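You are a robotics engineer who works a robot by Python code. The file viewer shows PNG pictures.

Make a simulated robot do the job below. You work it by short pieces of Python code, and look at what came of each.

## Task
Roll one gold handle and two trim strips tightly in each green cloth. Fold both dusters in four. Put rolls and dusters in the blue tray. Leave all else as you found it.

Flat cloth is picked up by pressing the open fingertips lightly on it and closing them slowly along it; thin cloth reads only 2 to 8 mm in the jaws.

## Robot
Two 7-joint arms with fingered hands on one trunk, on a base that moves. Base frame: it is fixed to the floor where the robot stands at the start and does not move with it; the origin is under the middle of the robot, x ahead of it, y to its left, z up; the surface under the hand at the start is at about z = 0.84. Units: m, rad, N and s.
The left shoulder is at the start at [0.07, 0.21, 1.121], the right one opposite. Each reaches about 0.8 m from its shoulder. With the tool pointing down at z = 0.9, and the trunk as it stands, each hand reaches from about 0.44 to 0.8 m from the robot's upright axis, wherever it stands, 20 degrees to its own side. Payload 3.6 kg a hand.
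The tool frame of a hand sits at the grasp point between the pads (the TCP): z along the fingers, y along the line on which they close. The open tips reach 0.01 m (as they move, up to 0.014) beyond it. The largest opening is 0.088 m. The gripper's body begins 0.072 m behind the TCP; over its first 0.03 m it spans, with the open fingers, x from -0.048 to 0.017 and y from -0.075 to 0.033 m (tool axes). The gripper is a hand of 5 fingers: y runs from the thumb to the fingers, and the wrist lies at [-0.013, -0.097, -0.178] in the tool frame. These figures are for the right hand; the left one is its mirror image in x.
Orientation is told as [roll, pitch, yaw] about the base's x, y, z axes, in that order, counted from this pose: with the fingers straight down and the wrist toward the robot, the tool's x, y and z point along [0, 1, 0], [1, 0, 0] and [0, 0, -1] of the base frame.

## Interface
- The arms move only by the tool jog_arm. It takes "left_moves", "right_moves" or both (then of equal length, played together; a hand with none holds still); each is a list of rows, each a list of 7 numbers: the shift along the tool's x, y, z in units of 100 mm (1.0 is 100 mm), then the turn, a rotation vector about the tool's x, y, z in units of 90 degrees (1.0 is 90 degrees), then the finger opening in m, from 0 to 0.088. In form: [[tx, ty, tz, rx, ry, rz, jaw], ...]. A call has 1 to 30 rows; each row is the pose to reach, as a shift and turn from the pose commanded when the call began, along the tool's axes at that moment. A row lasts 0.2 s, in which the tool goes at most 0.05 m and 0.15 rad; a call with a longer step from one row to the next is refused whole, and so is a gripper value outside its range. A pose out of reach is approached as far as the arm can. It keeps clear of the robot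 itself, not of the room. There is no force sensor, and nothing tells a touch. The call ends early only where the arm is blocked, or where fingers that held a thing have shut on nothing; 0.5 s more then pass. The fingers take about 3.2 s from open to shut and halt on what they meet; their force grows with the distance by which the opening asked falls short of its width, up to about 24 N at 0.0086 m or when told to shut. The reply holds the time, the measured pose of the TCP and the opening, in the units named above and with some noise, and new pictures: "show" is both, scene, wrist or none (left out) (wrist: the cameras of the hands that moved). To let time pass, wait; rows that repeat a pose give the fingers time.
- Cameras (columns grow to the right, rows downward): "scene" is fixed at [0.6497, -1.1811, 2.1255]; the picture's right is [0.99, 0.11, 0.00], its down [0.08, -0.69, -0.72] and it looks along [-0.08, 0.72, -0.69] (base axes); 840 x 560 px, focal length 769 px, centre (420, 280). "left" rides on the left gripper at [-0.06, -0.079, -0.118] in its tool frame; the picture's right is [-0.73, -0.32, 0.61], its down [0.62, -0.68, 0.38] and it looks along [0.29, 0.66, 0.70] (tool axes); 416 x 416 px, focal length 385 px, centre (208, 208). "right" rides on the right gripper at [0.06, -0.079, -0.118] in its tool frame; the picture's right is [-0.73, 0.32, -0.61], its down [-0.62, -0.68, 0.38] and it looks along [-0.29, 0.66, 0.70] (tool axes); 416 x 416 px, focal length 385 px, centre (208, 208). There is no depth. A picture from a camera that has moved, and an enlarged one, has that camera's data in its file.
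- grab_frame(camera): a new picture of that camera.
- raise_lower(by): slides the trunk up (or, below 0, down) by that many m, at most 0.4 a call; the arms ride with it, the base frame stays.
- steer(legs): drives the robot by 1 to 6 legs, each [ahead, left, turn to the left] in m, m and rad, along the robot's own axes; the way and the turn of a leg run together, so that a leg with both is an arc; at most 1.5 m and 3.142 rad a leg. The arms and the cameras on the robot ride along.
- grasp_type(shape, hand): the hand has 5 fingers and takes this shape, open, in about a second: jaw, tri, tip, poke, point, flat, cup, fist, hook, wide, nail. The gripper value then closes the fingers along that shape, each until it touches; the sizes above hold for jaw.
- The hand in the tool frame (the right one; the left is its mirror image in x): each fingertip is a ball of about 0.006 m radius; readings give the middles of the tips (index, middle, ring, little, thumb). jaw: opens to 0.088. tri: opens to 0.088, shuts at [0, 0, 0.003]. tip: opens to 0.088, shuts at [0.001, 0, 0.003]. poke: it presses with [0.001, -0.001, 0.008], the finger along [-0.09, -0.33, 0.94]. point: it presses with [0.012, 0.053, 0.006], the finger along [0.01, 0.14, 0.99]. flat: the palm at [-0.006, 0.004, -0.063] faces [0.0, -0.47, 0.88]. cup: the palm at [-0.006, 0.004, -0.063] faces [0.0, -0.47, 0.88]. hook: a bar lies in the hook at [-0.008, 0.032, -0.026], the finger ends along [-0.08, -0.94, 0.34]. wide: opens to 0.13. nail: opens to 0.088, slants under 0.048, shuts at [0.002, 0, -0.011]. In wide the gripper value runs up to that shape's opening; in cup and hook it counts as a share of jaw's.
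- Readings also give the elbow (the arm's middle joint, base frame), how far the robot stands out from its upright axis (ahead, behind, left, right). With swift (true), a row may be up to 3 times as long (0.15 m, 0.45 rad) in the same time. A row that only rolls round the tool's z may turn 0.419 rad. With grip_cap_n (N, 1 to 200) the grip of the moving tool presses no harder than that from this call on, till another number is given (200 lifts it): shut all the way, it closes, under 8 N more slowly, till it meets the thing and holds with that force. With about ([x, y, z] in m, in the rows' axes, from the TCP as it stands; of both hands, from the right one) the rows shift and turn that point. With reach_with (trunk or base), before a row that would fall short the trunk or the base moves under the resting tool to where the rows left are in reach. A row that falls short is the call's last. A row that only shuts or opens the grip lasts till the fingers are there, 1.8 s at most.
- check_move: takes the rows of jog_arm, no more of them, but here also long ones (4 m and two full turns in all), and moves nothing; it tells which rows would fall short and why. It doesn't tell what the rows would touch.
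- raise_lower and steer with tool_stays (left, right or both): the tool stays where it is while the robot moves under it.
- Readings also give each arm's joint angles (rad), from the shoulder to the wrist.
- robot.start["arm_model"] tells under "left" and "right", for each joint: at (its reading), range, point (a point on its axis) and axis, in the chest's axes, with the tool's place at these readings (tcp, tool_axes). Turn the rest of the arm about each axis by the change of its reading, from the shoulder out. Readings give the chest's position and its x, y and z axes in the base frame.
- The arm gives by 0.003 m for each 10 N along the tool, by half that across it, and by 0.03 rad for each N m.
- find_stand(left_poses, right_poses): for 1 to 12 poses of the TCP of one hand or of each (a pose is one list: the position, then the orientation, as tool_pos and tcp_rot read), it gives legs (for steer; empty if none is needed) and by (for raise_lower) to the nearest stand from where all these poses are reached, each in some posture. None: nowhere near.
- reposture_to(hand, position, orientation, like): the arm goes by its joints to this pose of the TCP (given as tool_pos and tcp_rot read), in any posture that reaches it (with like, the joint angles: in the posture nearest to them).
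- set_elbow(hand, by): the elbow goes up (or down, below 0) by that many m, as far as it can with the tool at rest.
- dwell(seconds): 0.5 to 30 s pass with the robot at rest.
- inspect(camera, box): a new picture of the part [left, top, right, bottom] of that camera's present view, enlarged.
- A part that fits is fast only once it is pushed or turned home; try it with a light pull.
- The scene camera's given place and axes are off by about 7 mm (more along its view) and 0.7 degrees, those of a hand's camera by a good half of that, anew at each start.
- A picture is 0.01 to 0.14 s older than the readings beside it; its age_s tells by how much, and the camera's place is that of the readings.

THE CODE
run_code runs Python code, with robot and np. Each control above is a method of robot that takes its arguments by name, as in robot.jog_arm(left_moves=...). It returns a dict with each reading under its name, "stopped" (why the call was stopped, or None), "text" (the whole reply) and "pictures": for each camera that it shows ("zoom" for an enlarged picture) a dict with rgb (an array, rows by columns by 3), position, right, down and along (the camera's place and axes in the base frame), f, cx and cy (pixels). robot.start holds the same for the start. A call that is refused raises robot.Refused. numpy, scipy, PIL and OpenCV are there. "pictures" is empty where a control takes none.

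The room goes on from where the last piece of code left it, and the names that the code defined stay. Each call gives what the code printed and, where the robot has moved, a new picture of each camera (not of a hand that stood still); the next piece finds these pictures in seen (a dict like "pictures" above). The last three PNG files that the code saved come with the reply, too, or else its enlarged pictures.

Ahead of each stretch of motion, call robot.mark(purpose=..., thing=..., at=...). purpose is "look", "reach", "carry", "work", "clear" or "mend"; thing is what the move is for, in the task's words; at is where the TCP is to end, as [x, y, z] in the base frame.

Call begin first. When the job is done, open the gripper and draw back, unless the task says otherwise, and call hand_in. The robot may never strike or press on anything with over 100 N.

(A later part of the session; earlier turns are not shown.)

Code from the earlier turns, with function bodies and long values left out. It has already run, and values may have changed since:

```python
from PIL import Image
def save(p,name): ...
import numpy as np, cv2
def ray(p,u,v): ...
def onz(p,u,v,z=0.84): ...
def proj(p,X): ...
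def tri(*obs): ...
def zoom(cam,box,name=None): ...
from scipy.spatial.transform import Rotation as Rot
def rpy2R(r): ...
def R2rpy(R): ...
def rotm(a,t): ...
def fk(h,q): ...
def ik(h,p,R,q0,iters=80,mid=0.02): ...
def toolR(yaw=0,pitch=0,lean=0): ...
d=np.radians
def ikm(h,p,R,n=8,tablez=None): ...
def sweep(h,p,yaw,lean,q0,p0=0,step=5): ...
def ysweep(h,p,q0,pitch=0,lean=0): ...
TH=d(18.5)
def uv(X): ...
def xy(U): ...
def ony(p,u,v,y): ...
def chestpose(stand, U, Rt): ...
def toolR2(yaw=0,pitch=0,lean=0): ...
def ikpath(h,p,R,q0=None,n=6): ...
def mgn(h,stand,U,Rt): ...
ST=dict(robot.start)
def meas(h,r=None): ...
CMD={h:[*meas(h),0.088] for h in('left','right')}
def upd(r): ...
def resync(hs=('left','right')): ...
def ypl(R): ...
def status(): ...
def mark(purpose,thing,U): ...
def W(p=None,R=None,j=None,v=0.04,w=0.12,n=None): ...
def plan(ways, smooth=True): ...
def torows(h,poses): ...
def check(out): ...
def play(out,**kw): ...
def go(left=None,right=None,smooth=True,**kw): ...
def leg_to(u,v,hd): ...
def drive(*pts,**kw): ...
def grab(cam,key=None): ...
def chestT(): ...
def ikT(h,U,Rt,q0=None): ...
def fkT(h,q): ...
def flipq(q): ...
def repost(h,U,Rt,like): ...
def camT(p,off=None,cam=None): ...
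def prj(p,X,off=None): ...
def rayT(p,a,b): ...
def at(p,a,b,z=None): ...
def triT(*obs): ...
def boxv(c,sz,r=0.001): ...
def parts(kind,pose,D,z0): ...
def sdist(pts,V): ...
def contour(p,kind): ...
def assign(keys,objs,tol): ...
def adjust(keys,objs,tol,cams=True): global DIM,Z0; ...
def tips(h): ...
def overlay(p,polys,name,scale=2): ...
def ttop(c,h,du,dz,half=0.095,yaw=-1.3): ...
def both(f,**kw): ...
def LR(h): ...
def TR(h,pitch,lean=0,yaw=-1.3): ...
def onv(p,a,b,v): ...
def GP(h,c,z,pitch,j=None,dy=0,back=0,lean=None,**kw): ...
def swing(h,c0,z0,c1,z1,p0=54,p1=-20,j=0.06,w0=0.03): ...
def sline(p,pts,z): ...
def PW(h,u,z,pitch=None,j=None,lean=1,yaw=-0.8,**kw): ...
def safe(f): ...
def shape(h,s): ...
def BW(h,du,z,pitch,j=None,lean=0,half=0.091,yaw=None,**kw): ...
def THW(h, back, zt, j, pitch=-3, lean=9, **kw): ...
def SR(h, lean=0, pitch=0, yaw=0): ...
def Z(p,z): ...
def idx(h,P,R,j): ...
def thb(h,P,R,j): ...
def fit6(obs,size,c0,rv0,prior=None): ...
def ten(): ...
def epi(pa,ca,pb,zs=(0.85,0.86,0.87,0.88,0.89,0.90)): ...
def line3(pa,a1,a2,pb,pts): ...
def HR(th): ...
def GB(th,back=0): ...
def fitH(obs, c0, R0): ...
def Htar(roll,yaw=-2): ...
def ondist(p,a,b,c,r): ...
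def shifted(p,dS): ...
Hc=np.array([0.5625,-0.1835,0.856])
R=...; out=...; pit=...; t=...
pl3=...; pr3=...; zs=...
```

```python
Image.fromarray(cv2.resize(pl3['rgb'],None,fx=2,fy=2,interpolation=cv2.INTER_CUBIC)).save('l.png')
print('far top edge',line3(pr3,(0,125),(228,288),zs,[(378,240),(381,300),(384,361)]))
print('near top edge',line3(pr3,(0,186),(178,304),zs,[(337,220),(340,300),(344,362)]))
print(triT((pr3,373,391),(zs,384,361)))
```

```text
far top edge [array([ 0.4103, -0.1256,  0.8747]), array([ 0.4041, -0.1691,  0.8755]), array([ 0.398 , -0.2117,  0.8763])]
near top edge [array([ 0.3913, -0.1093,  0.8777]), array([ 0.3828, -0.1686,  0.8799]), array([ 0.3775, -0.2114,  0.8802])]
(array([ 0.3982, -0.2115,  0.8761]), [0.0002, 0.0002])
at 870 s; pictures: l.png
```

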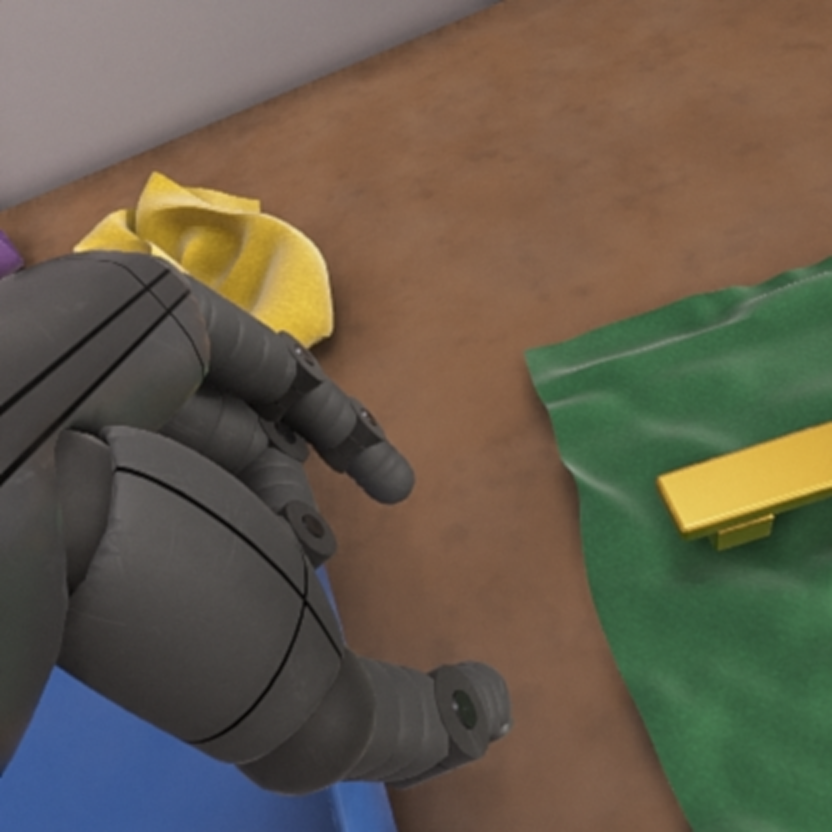

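```python
p0=CMD['right'][0].copy()
Pd=p0+[0.004,-0.003,-0.0135]
mark('carry','gold handle',Pd)
go(right=[W(Pd,v=0.006)]);go(right=[W(j=0.044)])
mark('clear','gold handle',[0.36,-0.24,0.97])
go(right=[W(Pd+[0,0,0.04],v=0.025),W([0.37,-0.22,0.96],TR('right',0,15,10))])
status()
zs=zoom('scene',[290,255,480,385],'zs.png');zs['cam']='scene'
zA=zoom('scene',[300,355,490,505],'zA.png');zA['cam']='scene'
```

```text
t 874.0 stopped None stand [-0.188 -0.104] -1.1 chest z 1.1244
  left [0.38   0.0598 0.9594] [  0.   0. -25.] w 0.0403 err mm [ 0.  -0.2 -0.6] 0.0 q [ 1.65  1.03 -1.69  1.88  1.25 -0.81  1.16] elb [0.07 0.35 1.14]
  right [ 0.3691 -0.2192  0.9614] [ 9.8 -0.3 15. ] w 0.0431 err mm [-0.9  0.8  1.4] 0.3 q [ 1.86  0.79 -1.92  1.86  1.28 -0.79  1.13] elb [ 0.1  -0.52  1.18]
at 874 s; pictures: scene, right, zs.png, zA.png
```

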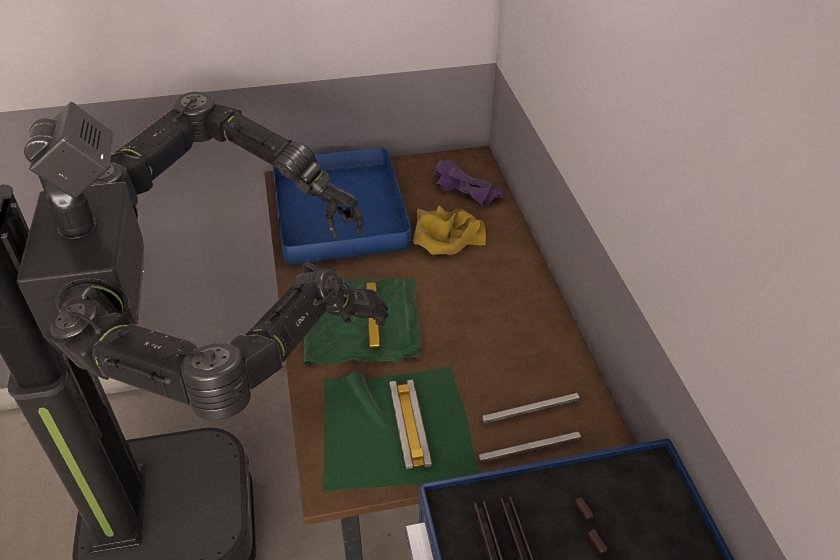

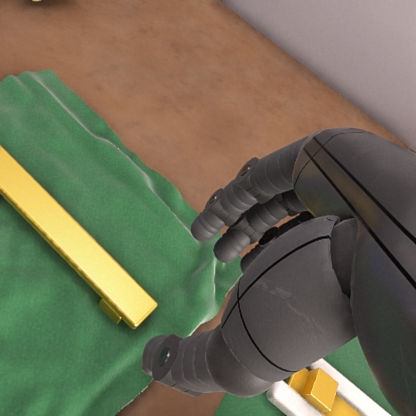

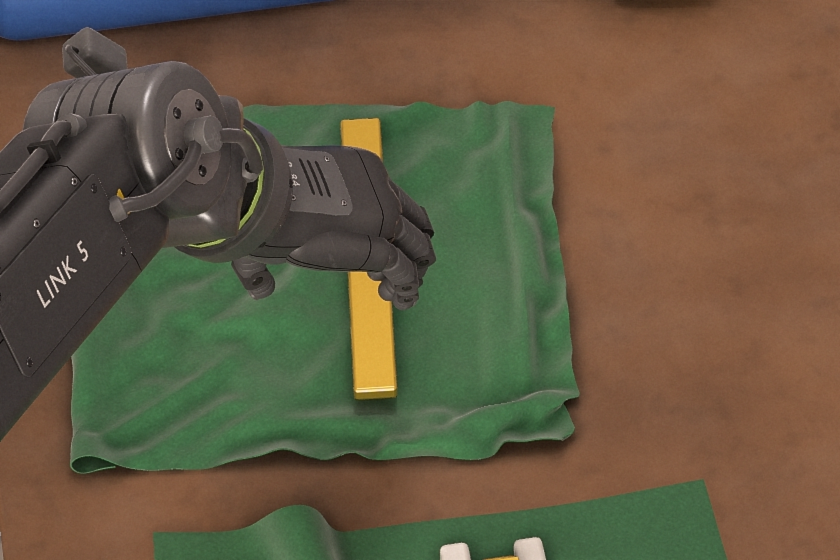

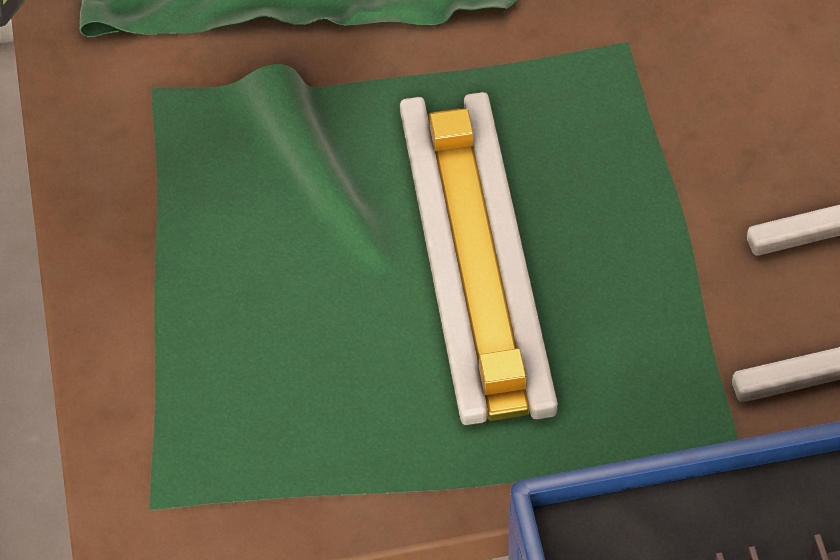

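```python
zS=zoom('scene',[470,385,590,470],'zS.png');zS['cam']='scene'
def rel(P,R,stand):
    x,y,hd=ST['robot x, y, heading'];c=uv([x,y,0]);c[2]=0;a=hd-TH-d(stand[2]);M=rotm([0,0,1],a)
    return c+M@(np.array(P,float)-[stand[0],stand[1],0]),M@R
def chk_at(h,poses,stand):
    return check(plan({h:[W(*rel(P,R,stand)) for P,R in poses]}))[:170].replace('\n',' ')
for stand in [(0.12,-0.24,0),(0.12,-0.24,-10),(0.15,-0.22,-15)]:
    P3=np.array([0.6808,-0.4403,0.8485]);P4=np.array([0.6482,-0.5307,0.8485])
    for h,P,yaw in [('left',P3,-86),('left',P4,-87.6),('right',P4,92.4),('right',P3,93.8)]:
        R=TR(h,0,4,yaw)
        print(stand,h,P[1],chk_at(h,[(P+[0,0,0.08],R),(P,R)],stand))
```

```text
(0.12, -0.24, 0) left -0.4403 left hand would fall short: row 13, 14, 15 (row 13: the arm would meet the other arm; short by 0.021 m and 0.105 rad; the last pose is in reach with the trunk moved by -0
(0.12, -0.24, 0) left -0.5307 left hand would fall short: row 11, 12, 13, 14, 15, 16 (row 11: the arm would meet the other arm; short by 0.011 m and 0.035 rad; no clear posture reaches the last pose f
(0.12, -0.24, 0) right -0.5307 every row is in reach right fingertips at the last pose, as now bent (base frame): [[0.429, -0.253, 0.847], [0.443, -0.248, 0.845], [0.456, -0.244, 0.847], [0.468, -0.237
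(0.12, -0.24, 0) right -0.4403 every row is in reach right fingertips at the last pose, as now bent (base frame): [[0.433, -0.158, 0.847], [0.447, -0.152, 0.845], [0.459, -0.148, 0.847], [0.471, -0.141
(0.12, -0.24, -10) left -0.4403 every row is in reach left fingertips at the last pose, as now bent (base frame): [[0.458, -0.101, 0.846], [0.452, -0.071, 0.887], [0.462, -0.061, 0.893], [0.469, -0.055,
(0.12, -0.24, -10) left -0.5307 left hand would fall short: row 12, 13, 14 (row 12: the arm would meet the other arm; short by 0.017 m and 0.07 rad; the last pose is in reach with the trunk moved by -0.
(0.12, -0.24, -10) right -0.5307 every row is in reach right fingertips at the last pose, as now bent (base frame): [[0.437, -0.152, 0.847], [0.45, -0.145, 0.845], [0.462, -0.138, 0.847], [0.473, -0.13, 
(0.12, -0.24, -10) right -0.4403 every row is in reach right fingertips at the last pose, as now bent (base frame): [[0.424, -0.057, 0.847], [0.437, -0.049, 0.845], [0.448, -0.043, 0.847], [0.459, -0.034
(0.15, -0.22, -15) left -0.4403 every row is in reach left fingertips at the last pose, as now bent (base frame): [[0.436, -0.081, 0.846], [0.427, -0.052, 0.887], [0.436, -0.041, 0.893], [0.443, -0.035,
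(0.15, -0.22, -15) left -0.5307 left hand would fall short: row 13, 14 (row 13: the arm would meet the other arm; short by 0.034 m and 0.0 rad; the last pose is in reach with the trunk moved by -0.1 m; 
(0.15, -0.22, -15) right -0.5307 every row is in reach right fingertips at the last pose, as now bent (base frame): [[0.42, -0.134, 0.847], [0.432, -0.125, 0.845], [0.443, -0.118, 0.847], [0.453, -0.108,
(0.15, -0.22, -15) right -0.4403 every row is in reach right fingertips at the last pose, as now bent (base frame): [[0.399, -0.04, 0.847], [0.411, -0.032, 0.845], [0.422, -0.024, 0.847], [0.431, -0.014,
at 874 s; pictures: scene, zS.png
```

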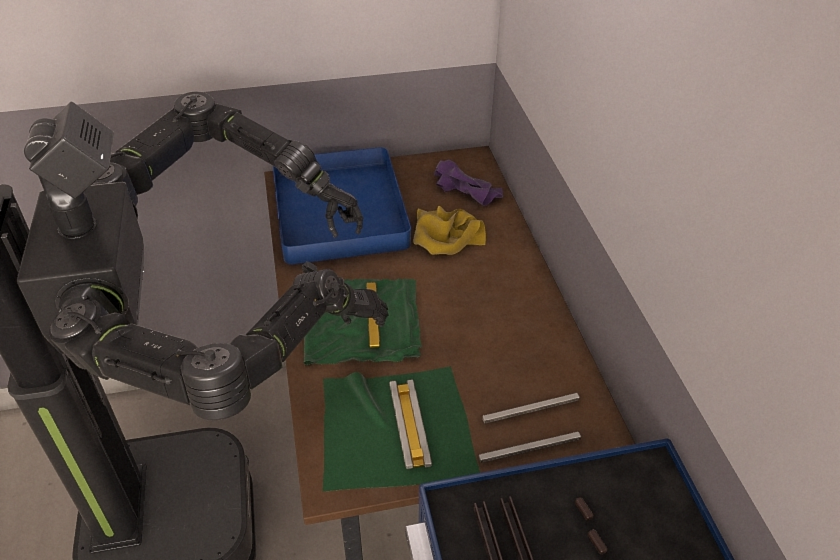

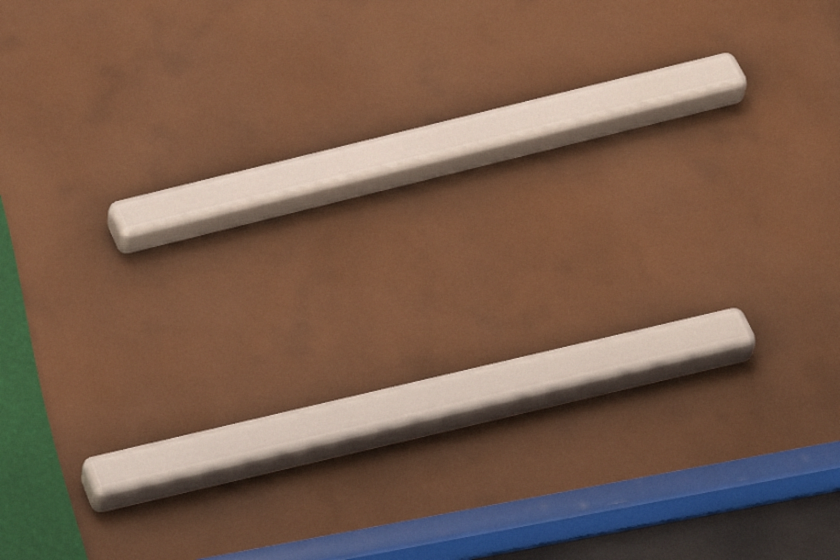

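```python
for nm,e in dict(s3=[((112,203),(122,226)),((729,54),(745,80))],s4=[((86,460),(97,486)),((737,309),(754,337))]).items():
    a,b=[(at(zS,*p,0.8494)+at(zS,*q,0.8494))/2 for p,q in e];print(nm,((a+b)/2).round(4),np.degrees(np.arctan2(*(b-a)[1::-1])).round(1),np.linalg.norm(a-b).round(4))
def relR(x,y,z,stand=None):
    xx,yy,hd=ST['robot x, y, heading'];c=uv([xx,yy,0]);c[2]=0
    return c+rotm([0,0,1],hd-TH)@np.array([x,y,z])
for stand in [(0.15,-0.20,-15),(0.15,-0.20,-25),(0.12,-0.19,-25),(0.15,-0.17,-30)]:
  for du in (0,-0.03):
    P=P4+[du,0,0];R=TR('left',0,4,-87.6)
    a=rel(P+[0,0,0.08],R,stand);b=rel(P,R,stand)
    t=check(plan({'left':[W(*a),W(*b)],'right':[W(relR(0.42,-0.42,1.12),TR('right',0,25,0),w=0.4,v=0.1),W()]}))
    R3=TR('right',0,4,93.8)
    t2=chk_at('right',[(P3+[du,0,0.08],R3),(P3+[du,0,0],R3)],stand)
    print(stand,du,t[:160].replace('\n',' '),'|',t2[:100])
```

```text
s3 [ 0.681  -0.44    0.8494] 3.4 0.2086
s4 [ 0.6481 -0.5301  0.8494] 2.3 0.2088
(0.15, -0.2, -15) 0 every row is in reach left fingertips at the last pose, as now bent (base frame): [[0.467, -0.193, 0.846], [0.459, -0.163, 0.887], [0.468, -0.152, 0.893], [0.47 | every row is in reach right fingertips at the last pose, as now bent (base frame): [[0.409, -0.057, 
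(0.15, -0.2, -15) -0.03 every row is in reach left fingertips at the last pose, as now bent (base frame): [[0.441, -0.209, 0.846], [0.434, -0.179, 0.887], [0.443, -0.169, 0.893], [0.45 | every row is in reach right fingertips at the last pose, as now bent (base frame): [[0.384, -0.073, 
(0.15, -0.2, -25) 0 every row is in reach left fingertips at the last pose, as now bent (base frame): [[0.463, -0.086, 0.846], [0.45, -0.058, 0.887], [0.458, -0.046, 0.893], [0.464 | right hand would fall short: row 16, 17, 18 (row 16: joint 5, 6 at its end (1 is at the shoulder); s
(0.15, -0.2, -25) -0.03 every row is in reach left fingertips at the last pose, as now bent (base frame): [[0.441, -0.106, 0.846], [0.428, -0.078, 0.887], [0.436, -0.066, 0.893], [0.44 | every row is in reach right fingertips at the last pose, as now bent (base frame): [[0.362, 0.018, 0
(0.12, -0.19, -25) 0 every row is in reach left fingertips at the last pose, as now bent (base frame): [[0.492, -0.073, 0.846], [0.479, -0.045, 0.887], [0.487, -0.033, 0.893], [0.49 | right hand would fall short: row 14, 15, 16, 17, 18 (row 14: joint 5, 6 at its end (1 is at the shou
(0.12, -0.19, -25) -0.03 every row is in reach left fingertips at the last pose, as now bent (base frame): [[0.47, -0.093, 0.846], [0.457, -0.065, 0.887], [0.465, -0.053, 0.893], [0.471 | right hand would fall short: row 16, 17, 18 (row 16: joint 5, 6 at its end (1 is at the shoulder); s
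(0.15, -0.17, -30) 0 every row is in reach left fingertips at the last pose, as now bent (base frame): [[0.477, -0.053, 0.846], [0.462, -0.026, 0.887], [0.468, -0.014, 0.893], [0.47 | right hand would fall short: row 15, 16, 17, 18, 19 (row 15: joint 5, 6 at its end (1 is at the shou
(0.15, -0.17, -30) -0.03 every row is in reach left fingertips at the last pose, as now bent (base frame): [[0.456, -0.075, 0.846], [0.441, -0.048, 0.887], [0.448, -0.036, 0.893], [0.45 | right hand would fall short: row 17, 18, 19 (row 17: joint 5, 6 at its end (1 is at the shoulder); s
at 874 s; pictures: scene
```

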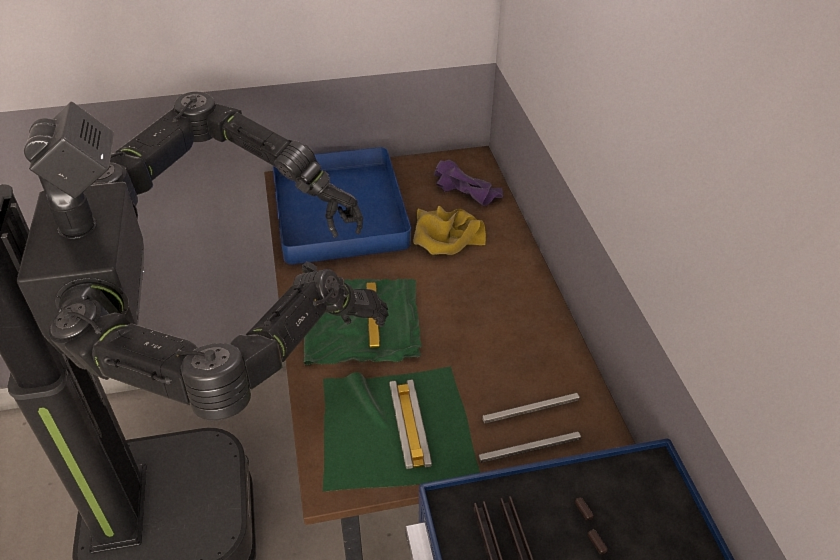

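```python
P3=np.array([0.681,-0.440,0.8485]);P4=np.array([0.6481,-0.5301,0.8485])
mark('reach','trim strip',P4)
shape('left','jaw')
r=drive((0.14,-0.195,-14));status()
R=TR('left',-1,2,-87.7)
PL=P4+[-0.005,0,0]
out=plan({'left':[W(PL+[0,0.06,0.11],TR('left',0,8,-70),0.04,v=0.045,w=0.14),W(PL+[0,0,0.045],R,0.034)],'right':[W(relR(0.42,-0.42,1.12),TR('right',0,25,10),0.036,v=0.048),W()]})
t=check(out);print(t[:300],len(out['left']))
```

```text
left jaw 0.0856 [[-0.0051, 0.0488, 0.0019], [0.0092, 0.0444, 0.0034], [0.0237, 0.0416, 0.0018], [0.0374, 0.0395, -0.0107], [0.0012, -0.0499, 0.0009]]
t 877.6 stopped None stand [ 0.137 -0.193] -13.9 chest z 1.1245
  left [ 0.7273 -0.1622  0.9611] [-12.9  -0.2 -25. ] w 0.088 err mm [0. 0. 0.] 0.0 q [ 1.65  1.03 -1.69  1.89  1.25 -0.81  1.17] elb [0.49 0.19 1.14]
  right [ 0.6542 -0.432   0.963 ] [-3.  -0.3 15. ] w 0.0431 err mm [0. 0. 0.] 0.0 q [ 1.86  0.79 -1.92  1.86  1.29 -0.8   1.13] elb [ 0.33 -0.66  1.18]
right hand would fall short: row 8, 9, 10, 11 (row 8: joint 1, 3, 6 at its end (1 is at the shoulder); short by 0.005 m and 0.0 rad; another posture of the arm reaches the last pose; with reach_with the robot looks for a place from which the rows are in reach)
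left fingertips at the last pose, as no 11
at 878 s; pictures: scene, right, left
```

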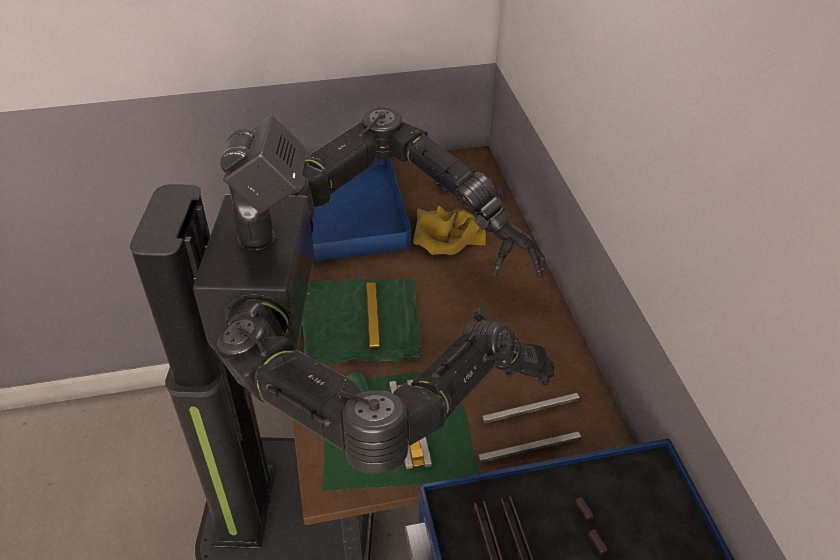

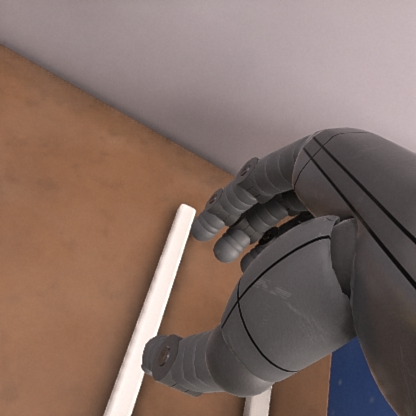

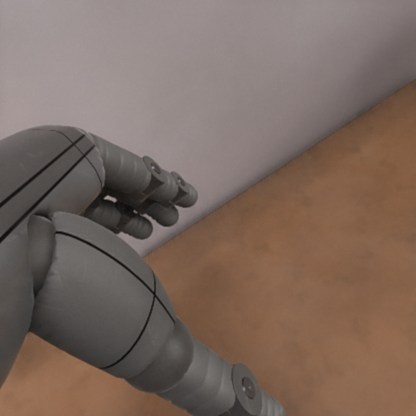

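```python
R3=TR('right',-1,2,93.4);PR=P3+[-0.005,0,0]
RL=TR('left',-1,2,-87.7)
for park,Rp in [([0.46,-0.60,1.06],TR('right',0,5,45)),([0.45,-0.60,1.08],TR('right',0,10,25)),([0.43,-0.58,1.05],TR('right',0,5,60))]:
    out=plan({'right':[W(PR+[0,0,0.045],R3,0.034,w=0.14),W(PR),W(PR+[-0.02,0,0.08]),W(park,Rp),W(),W()],
          'left':[W(),W(),W(),W(PL+[0.03,0.16,0.12],TR('left',0,8,-60),0.04),W(PL+[0,0,0.045],RL,0.034),W(PL)]})
    print(park,check(out)[:250].replace('\n',' '))
```

```text
[0.46, -0.6, 1.06] every row is in reach left fingertips at the last pose, as now bent (base frame): [[0.792, -0.346, 0.846], [0.806, -0.342, 0.844], [0.819, -0.338, 0.847], [0.83, -0.329, 0.862], [0.762, -0.252, 0.846]] right fingertips at the last pose, as now bent (
[0.45, -0.6, 1.08] every row is in reach left fingertips at the last pose, as now bent (base frame): [[0.792, -0.346, 0.846], [0.806, -0.342, 0.844], [0.819, -0.338, 0.847], [0.83, -0.329, 0.862], [0.762, -0.252, 0.846]] right fingertips at the last pose, as now bent (
[0.43, -0.58, 1.05] every row is in reach left fingertips at the last pose, as now bent (base frame): [[0.792, -0.346, 0.846], [0.806, -0.342, 0.844], [0.819, -0.338, 0.847], [0.83, -0.329, 0.862], [0.762, -0.252, 0.846]] right fingertips at the last pose, as now bent (
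at 878 s; pictures: scene
```

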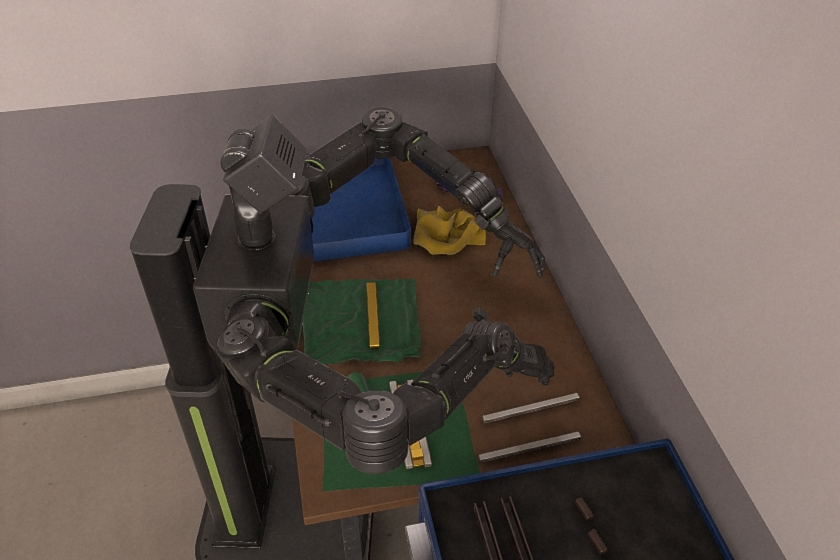

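```python
mark('reach','trim strip',PR)
go(right=[W(PR+[0,0,0.05],R3,0.034,w=0.14)],left=[W(CMD['left'][0]+[-0.02,0.0,0.02],TR('left',0,12,-50),0.04)])
status()
pr3=grab('right')
overlay(pr3,[(boxv(np.array([0,0,0]),[0.21,0.0143,0.0104])@rotm([0,0,1],d(3.4)).T+[0.681,-0.44,0.8442],(255,0,0))],'ov.png')
```

```text
t 880.8 stopped None stand [ 0.137 -0.193] -13.9 chest z 1.1243
  left [ 0.7087 -0.1627  0.9801] [-49.9   0.1 -12. ] w 0.04 err mm [ 1.4 -0.5 -1. ] 0.2 q [ 1.68  0.98 -1.62  1.74  1.74 -0.93  0.18] elb [0.5  0.17 1.14]
  right [ 0.6776 -0.4404  0.8979] [93.5 -0.9  2.2] w 0.0344 err mm [ 1.6 -0.4 -0.6] 0.2 q [ 1.51  0.42 -1.62  0.91  2.24 -1.4  -1.46] elb [ 0.41 -0.58  1.1 ]
at 881 s; pictures: scene, right, left, ov.png
```

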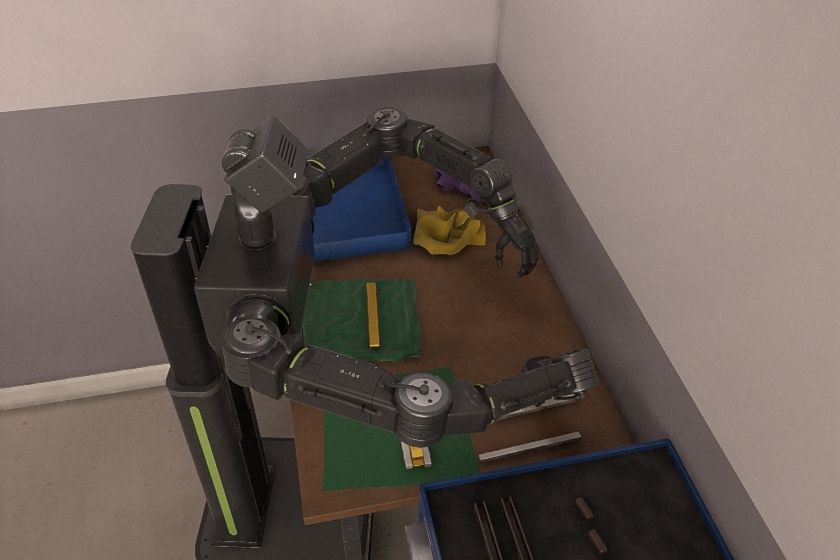

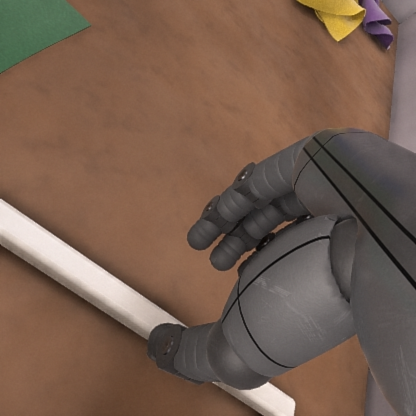

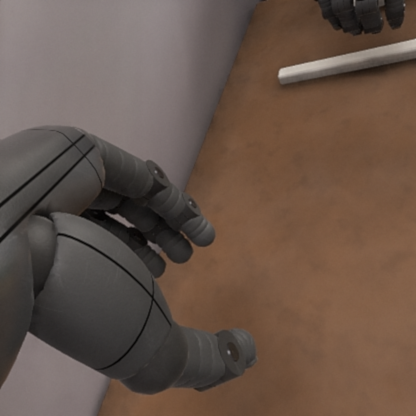

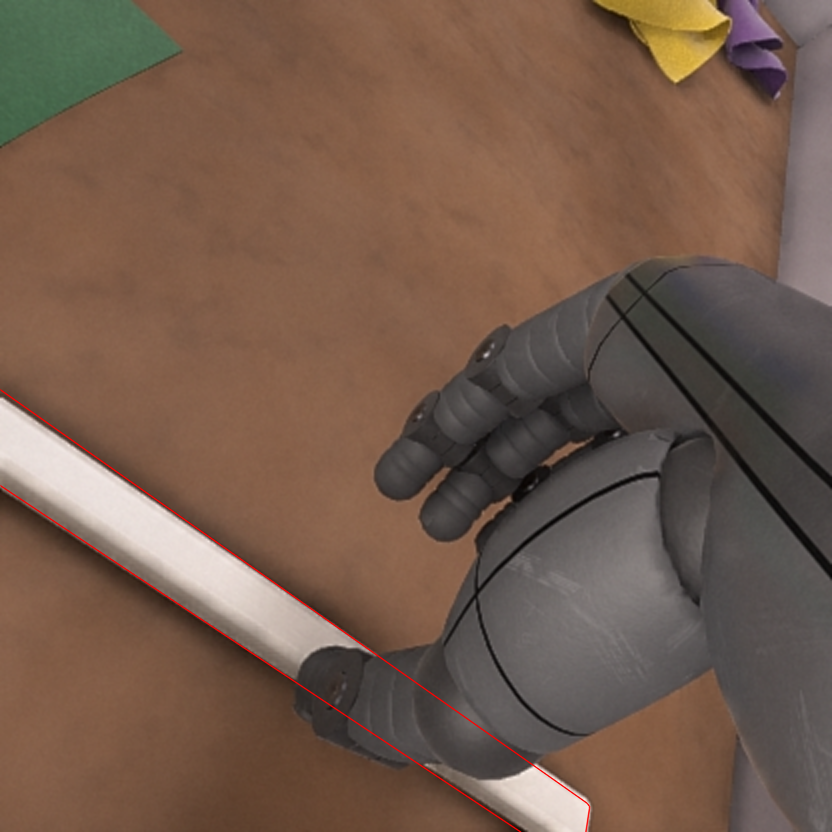

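```python
go(right=[W(Z(PR,0.8495),v=0.016)]);go(right=[W(j=0.0)],grip_cap_n=14);print(ST['right_grip_width'],ten())
mark('carry','trim strip',[0.45,-0.58,1.05])
ok=safe(lambda:go(right=[W(PR+[-0.005,0,0.035],v=0.018),W(PR+[-0.06,-0.02,0.13],TR('right',0,5,80)),W([0.45,-0.58,1.05],TR('right',0,5,45))],
   left=[W(),W(CMD['left'][0]+[-0.01,-0.04,0]),W(PL+[0.03,0.17,0.125],TR('left',0,8,-70),0.04)]))
print(ST['right_grip_width'])
if ok:
    out=plan({'left':[W(PL+[0,0.02,0.08],RL,0.034),W(PL+[0,0,0.05])]})
    t=check(out);print(t[:100])
    if 'every row' in t:
        mark('reach','trim strip',PL);play(out);status()
        pl3=grab('left')
        overlay(pl3,[(boxv(np.array([0,0,0]),[0.21,0.0143,0.0104])@rotm([0,0,1],d(2.3)).T+[0.6481,-0.5301,0.8442],(255,0,0))],'ov.png')
```

```text
0.0037 [array([ 1.3, -0.3, -1. ]), array([ 2. , -0.8,  0.6])]
0.0028
every row is in reach
left fingertips at the last pose, as now bent (base frame): [[0.784, -0.323, 0
t 889.2 stopped None stand [ 0.137 -0.193] -13.9 chest z 1.1241
  left [ 0.6443 -0.53    0.8978] [-87.6  -0.9  -2.1] w 0.0344 err mm [ 1.2  0.1 -0.7] 0.2 q [ 1.46 -0.22 -1.53  0.69  1.77 -0.93 -0.48] elb [ 0.51 -0.17  1.09]
  right [ 0.4509 -0.5798  1.0487] [44.9 -0.1  4.9] w 0.0028 err mm [ 0.9  0.2 -1.3] 0.2 q [ 2.02  1.5  -1.7   2.03  2.1  -1.29 -0.44] elb [ 0.13 -0.72  1.14]
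at 889 s; pictures: scene, right, left, ov.png
```

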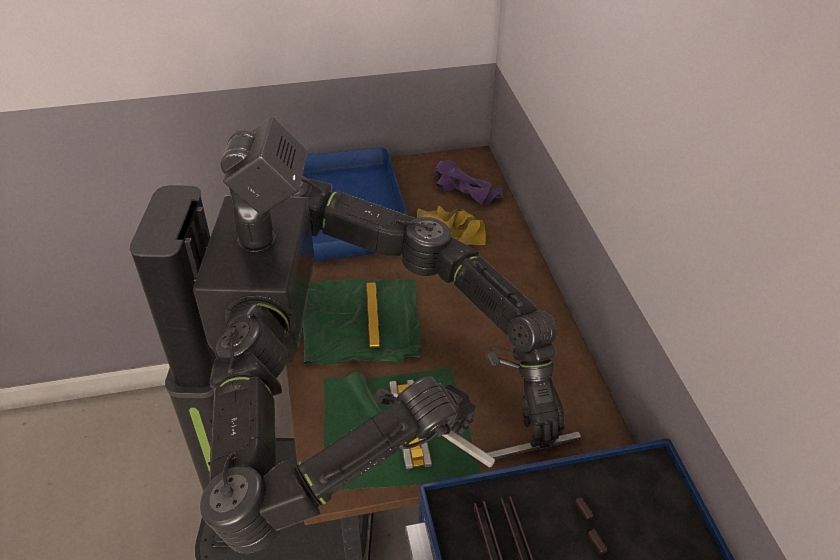

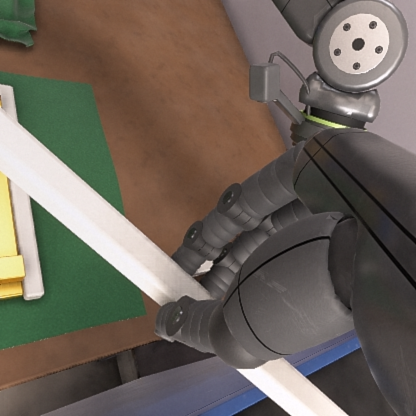

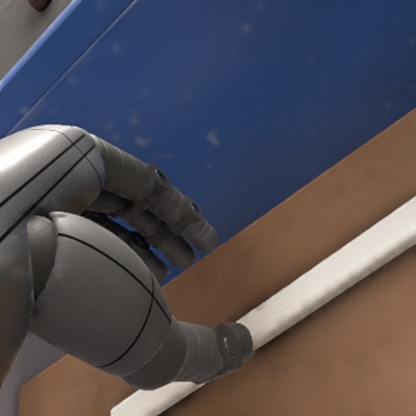

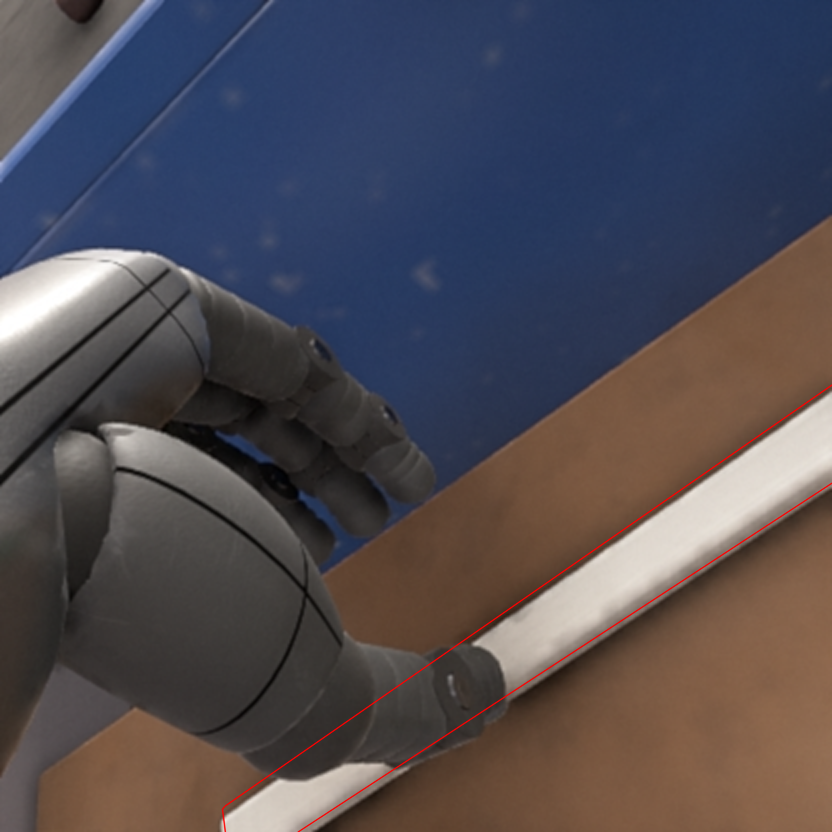

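```python
go(left=[W(Z(PL,0.8493),v=0.016)]);go(left=[W(j=0.0)],grip_cap_n=14);print(ST['left_grip_width'],ten())
mark('carry','trim strips',relR(0.52,0.17,0.98))
hd=-13.9
out=plan({'left':[W(PL+[0,0,0.035],v=0.018),W(PL+[0.0,0.10,0.12],TR('left',-1,4,-80)),W(relR(0.52,0.12,0.99),TR('left',-1,4,hd-35)),W(relR(0.50,0.22,0.99),TR('left',-1,4,hd-15))],
          'right':[W(),W(),W(relR(0.46,-0.2,1.02),TR('right',-1,4,hd+30)),W(relR(0.52,-0.08,0.98),TR('right',-1,4,hd+5))]})
t=check(out);print(t[:200],len(out['left']))
if 'every row' in t:
    ok=safe(lambda:play(out));status()
    pr3=grab('right');pl3=grab('left')
```

```text
0.0 [array([ 1.3, -1. ,  1.6]), array([ 0.5, -0.5, -1.5])]
every row is in reach
left fingertips at the last pose, as now bent (base frame): [[0.674, 0.109, 0.986], [0.679, 0.127, 0.987], [0.682, 0.141, 0.987], [0.68, 0.155, 0.997], [0.656, 0.122, 0.986]]
rig 16
t 897.5 stopped None stand [ 0.137 -0.193] -13.9 chest z 1.1237
  left [ 0.6766 -0.0998  0.9892] [-28.8  -1.1  -4.1] w 0.0 err mm [ 1.5  0.6 -0.8] 0.2 q [ 1.83  1.19 -1.73  2.11  1.3  -1.04  0.78] elb [0.45 0.22 1.16]
  right [ 0.6244 -0.3967  0.9781] [-9.  -0.9  3.9] w 0.0022 err mm [ 2.3 -0.3 -1.9] 0.2 q [ 1.9   0.67 -1.85  2.02  1.12 -1.16  1.42] elb [ 0.35 -0.64  1.2 ]
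at 898 s; pictures: scene, right, left
```

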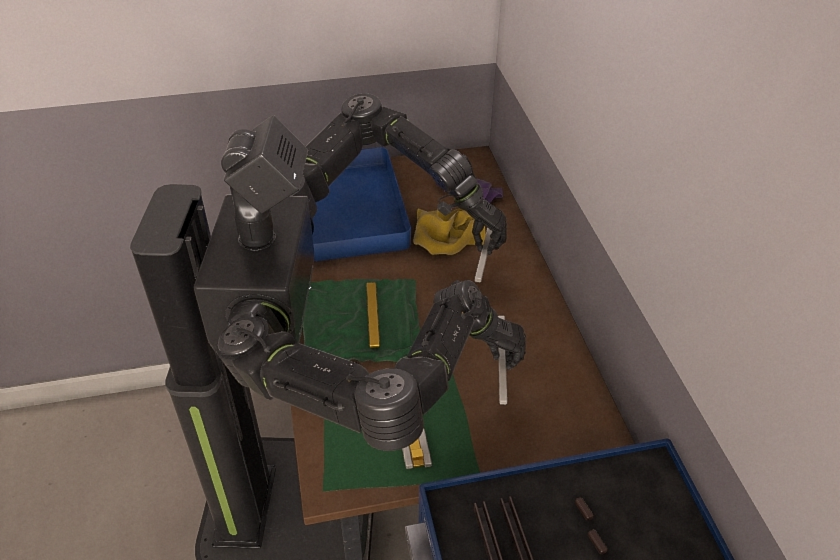

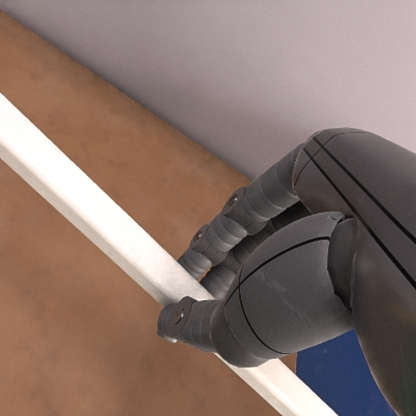

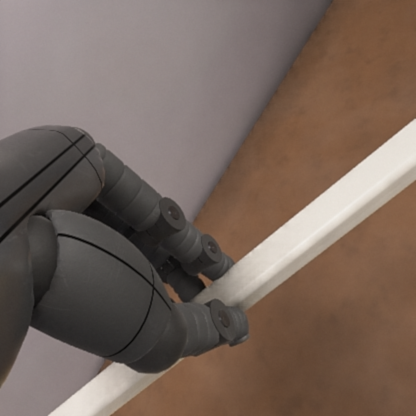

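```python
zS=zoom('scene',[440,215,560,415],'zS.png');zS['cam']='scene'
zS1=zoom('scene',[470,305,545,410],'zS1.png');zS1['cam']='scene'
zS2=zoom('scene',[455,215,520,290],'zS2.png');zS2['cam']='scene'
```

```text
at 898 s; pictures: zS.png, zS1.png, zS2.png
```

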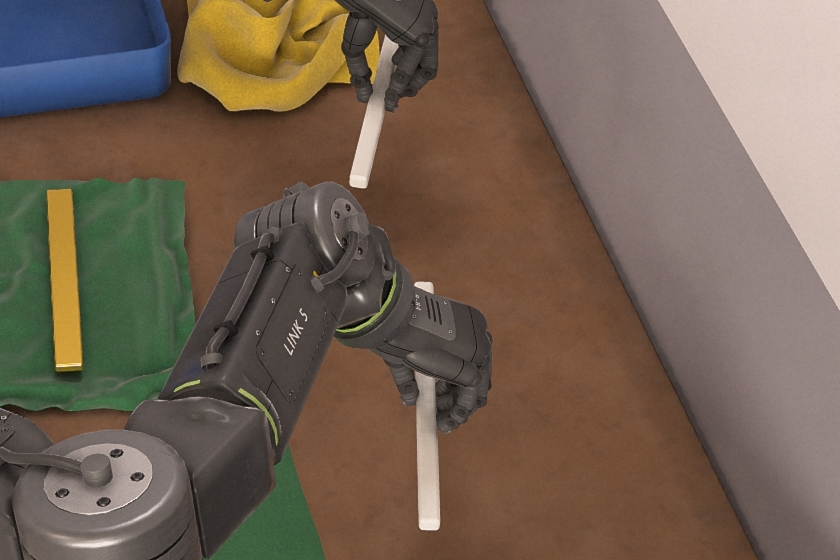

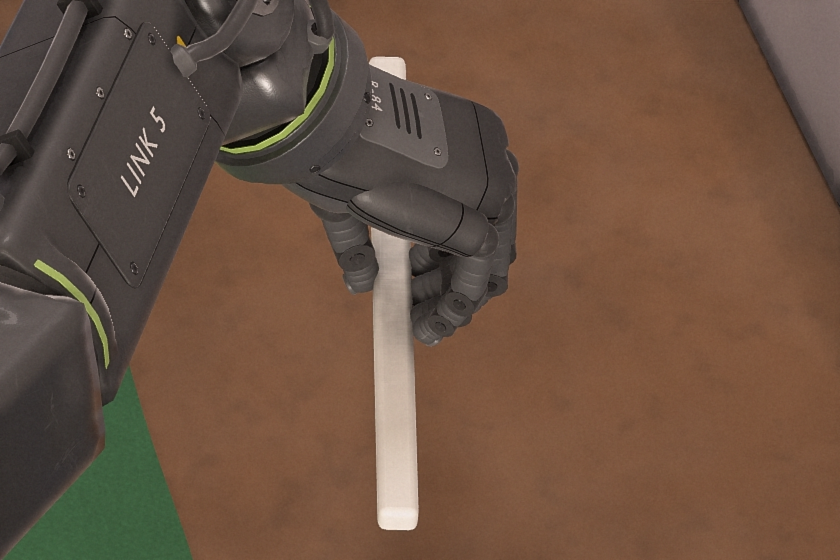

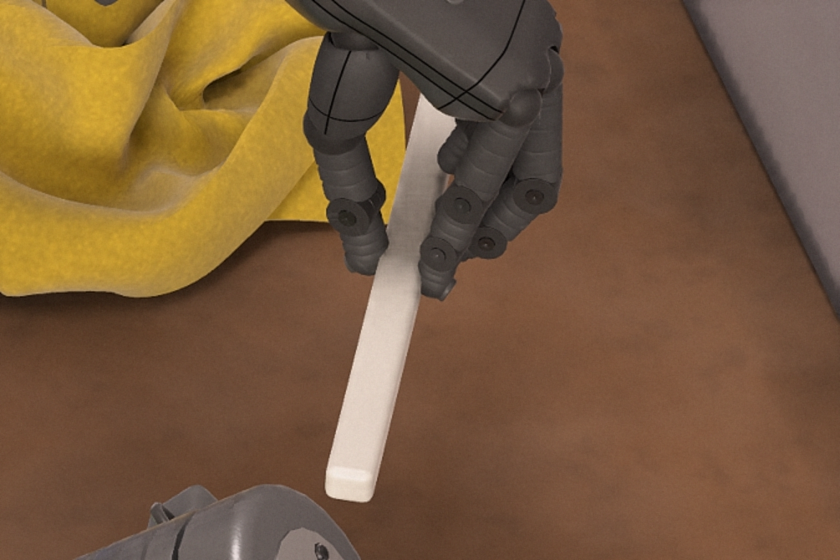

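```python
HS={}
for h,pc,a1,a2,zz,pts in [('right',pr3,(0,126),(311,416),zS1,[(398,519),(388,68)]),('left',pl3,(416,149),(78,416),zS2,[(349,485),(409,225)])]:
    A,B=line3(pc,a1,a2,zz,pts);e=(B-A)/np.linalg.norm(B-A);c=A+e*0.105
    p,R=meas(h);HS[h]=((c-p)@R,e@R);print(h,A,B,np.linalg.norm(B-A).round(4),'centre in tool',HS[h][0].round(4),'dir',HS[h][1].round(3))
mark('carry','trim strips',[0.43,-0.12,0.9])
drive((-0.10,-0.05,-7.5));status()
zs=zoom('scene',[290,255,480,385],'zs.png');zs['cam']='scene'
```

```text
right [ 0.593  -0.4977  0.9625] [ 0.6495 -0.2971  0.9748] 0.2088 centre in tool [-0.0012 -0.0031  0.0093] dir [0.993 0.118 0.01 ]
left [ 0.6295 -0.1861  0.9834] [ 0.6782 -0.08    0.9835] 0.1167 centre in tool [ 0.0068 -0.0074  0.0051] dir [ 0.995 -0.072 -0.074]
t 900.3 stopped None stand [-0.098 -0.053] -7.6 chest z 1.1237
  left [0.43   0.1027 0.9892] [-22.4  -1.1  -4.1] w 0.0 err mm [0. 0. 0.] 0.0 q [ 1.83  1.19 -1.73  2.1   1.3  -1.04  0.78] elb [0.17 0.4  1.16]
  right [ 0.4101 -0.1978  0.9782] [-2.6 -0.9  3.9] w 0.0028 err mm [0. 0. 0.] 0.0 q [ 1.9   0.67 -1.85  2.02  1.12 -1.16  1.42] elb [ 0.17 -0.47  1.2 ]
at 900 s; pictures: scene, right, left, zs.png
```

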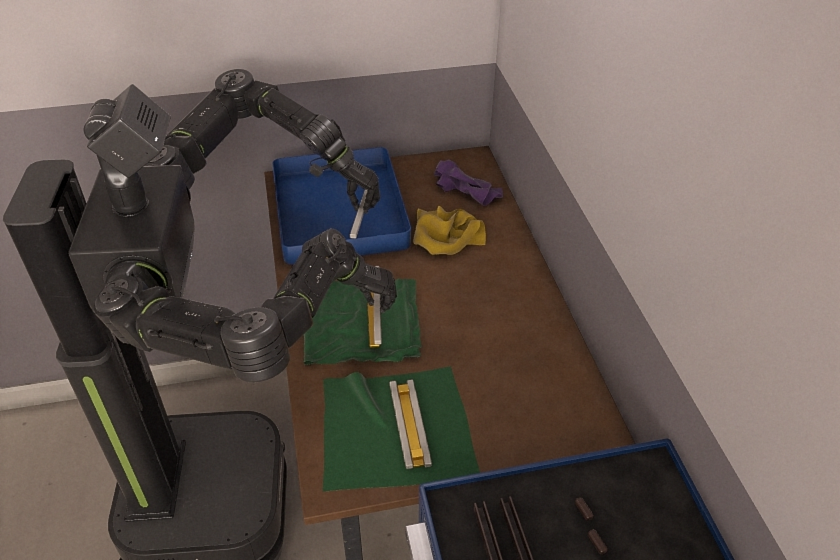

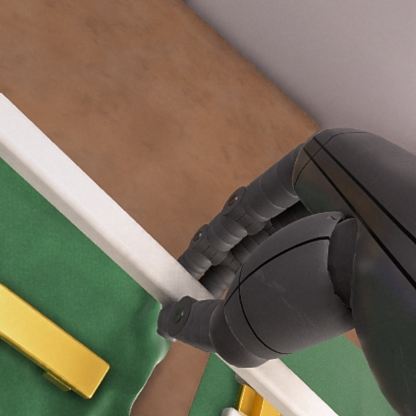

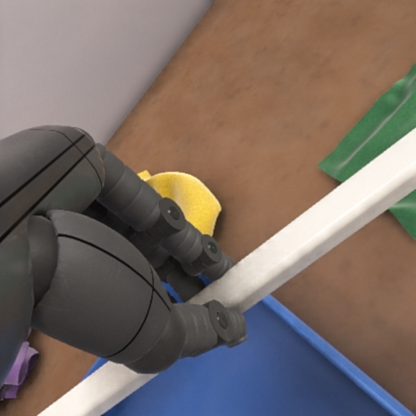

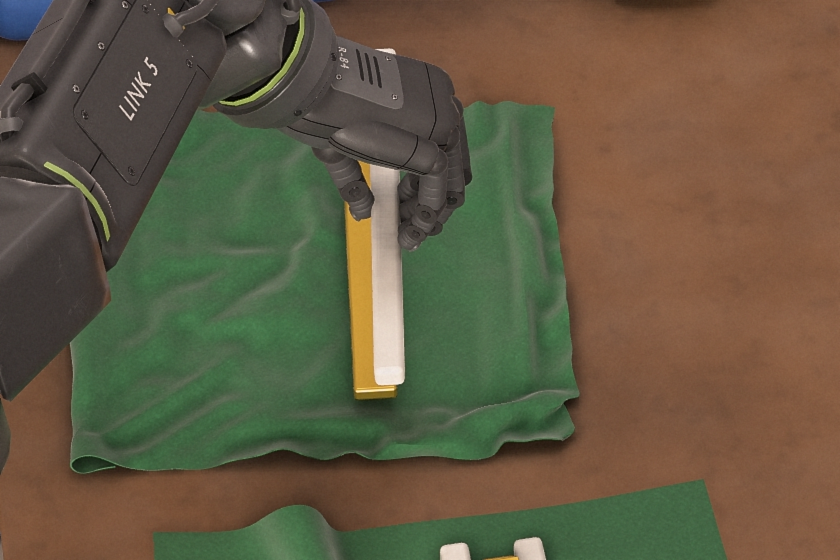

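```python
a=at(zs,360,118.5,0.8615);b=at(zs,375.5,388.5,0.8615)
HB=(a+b)/2;yB=np.degrees(np.arctan2(*(a-b)[1::-1]))-90;print(HB.round(4),yB,np.linalg.norm(a-b))
e1=np.array([np.cos(d(yB)),np.sin(d(yB)),0]);e2=np.array([-e1[1],e1[0],0])
def place_pose(h,C,yaw,pitch=-1):
    c,e=HS[h];R=TR(h,pitch,0,yaw);ew=R@e;tg=np.array([-np.sin(d(yaw)),np.cos(d(yaw)),0])
    ax=np.cross(ew,tg);R=Rot.from_rotvec(ax/np.linalg.norm(ax)*np.arcsin(np.linalg.norm(ax))).as_matrix()@R
    return np.array(C)-R@c,R
P,R=place_pose('right',Z(HB+e1*(0.011+0.024+0.007),0.846),yB);P[2]=0.8535;print(P,ypl(R))
out=plan({'right':[W(P+[0,-0.005,0.04],R,v=0.035),W(P+[0,0,0.012],v=0.018),W(P,v=0.006)]})
t=check(out);print(t[:100])
if 'every row' in t:
    mark('carry','trim strip',P)
    play(out);print(ten());go(right=[W(j=0.024)]);resync(['right'])
    Q=Z(HB+e1*0.019+e2*0.005,0.853);RQ=TR('right',-1,2,yB)
    go(right=[W(P+[0,0,0.032],v=0.018),W(Z(Q,0.89),RQ,0.076,n=3)])
    status();pr3=grab('right');zs=zoom('scene',[290,255,480,385],'zs.png');zs['cam']='scene'
```

```text
[ 0.4055 -0.1177  0.8615] -7.6836797694265755 0.19875124938258845
[ 0.45   -0.1222  0.8535] [-0.9 -1.   0.5]
every row is in reach
right fingertips at the last pose, as now bent (base frame): [[0.471, 0.033, 0
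[array([ 0.3,  0.3, -0.1]), array([0.1, 0.5, 0.7])]
t 906.1 stopped None stand [-0.098 -0.053] -7.6 chest z 1.1238
  left [0.4303 0.103  0.989 ] [-22.4  -1.1  -4.1] w 0.0 err mm [ 0.3  0.3 -0.2] 0.0 q [ 1.83  1.19 -1.73  2.1   1.3  -1.04  0.78] elb [0.17 0.4  1.16]
  right [ 0.4245 -0.1159  0.89  ] [-7.6 -1.2  2.2] w 0.076 err mm [-0.5 -0.6  0. ] 0.3 q [ 1.73  0.34 -1.93  1.85  0.92 -1.22  1.74] elb [ 0.23 -0.38  1.16]
at 906 s; pictures: scene, right, zs.png
```

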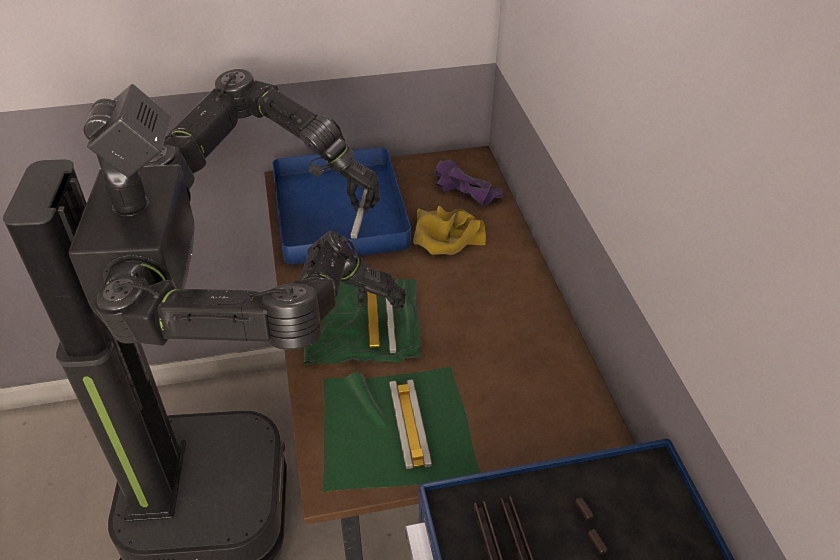

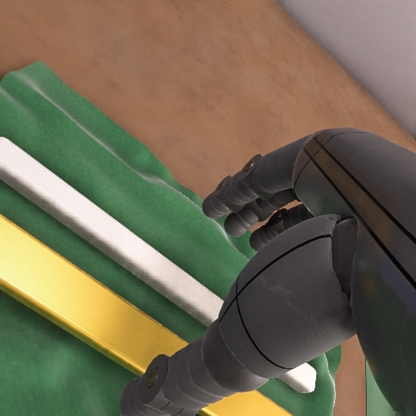

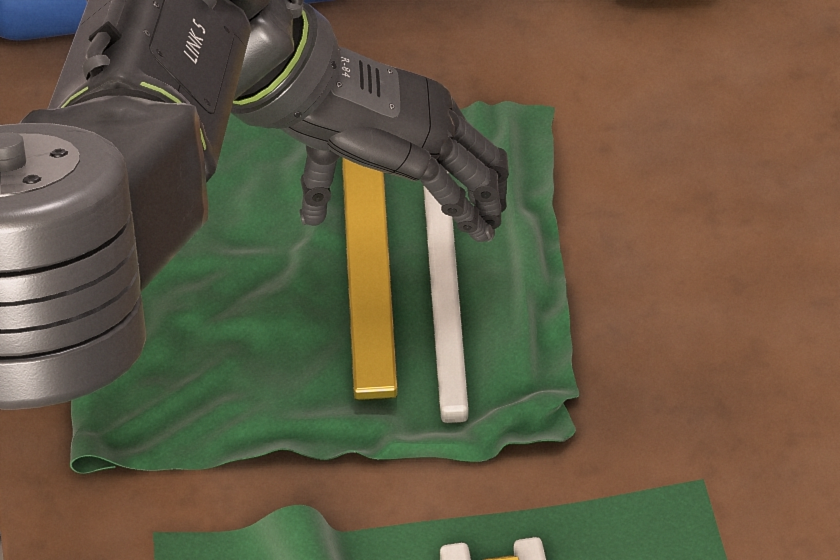

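```python
def sq(j,back=-0.0135,z=0.8535): return Z(HB+e1*(back+j/2)+e2*0.005,z)
mark('work','trim strip',sq(0.036))
go(right=[W(sq(0.076),j=0.076,v=0.016),W(sq(0.036),j=0.036,n=9),W(n=1)],smooth=False,grip_cap_n=6)
print(ST['right_grip_width'],ten())
go(right=[W(j=0.046)])
go(right=[W(sq(0.04,z=0.89),v=0.02)])
pr3=grab('right');zs=zoom('scene',[290,255,480,385],'zs.png');zs['cam']='scene'
```

```text
0.0363 [array([ 0.3,  0.3, -0.1]), array([ 0.3, -0. , -0.1])]
at 911 s; pictures: scene, right, zs.png
```

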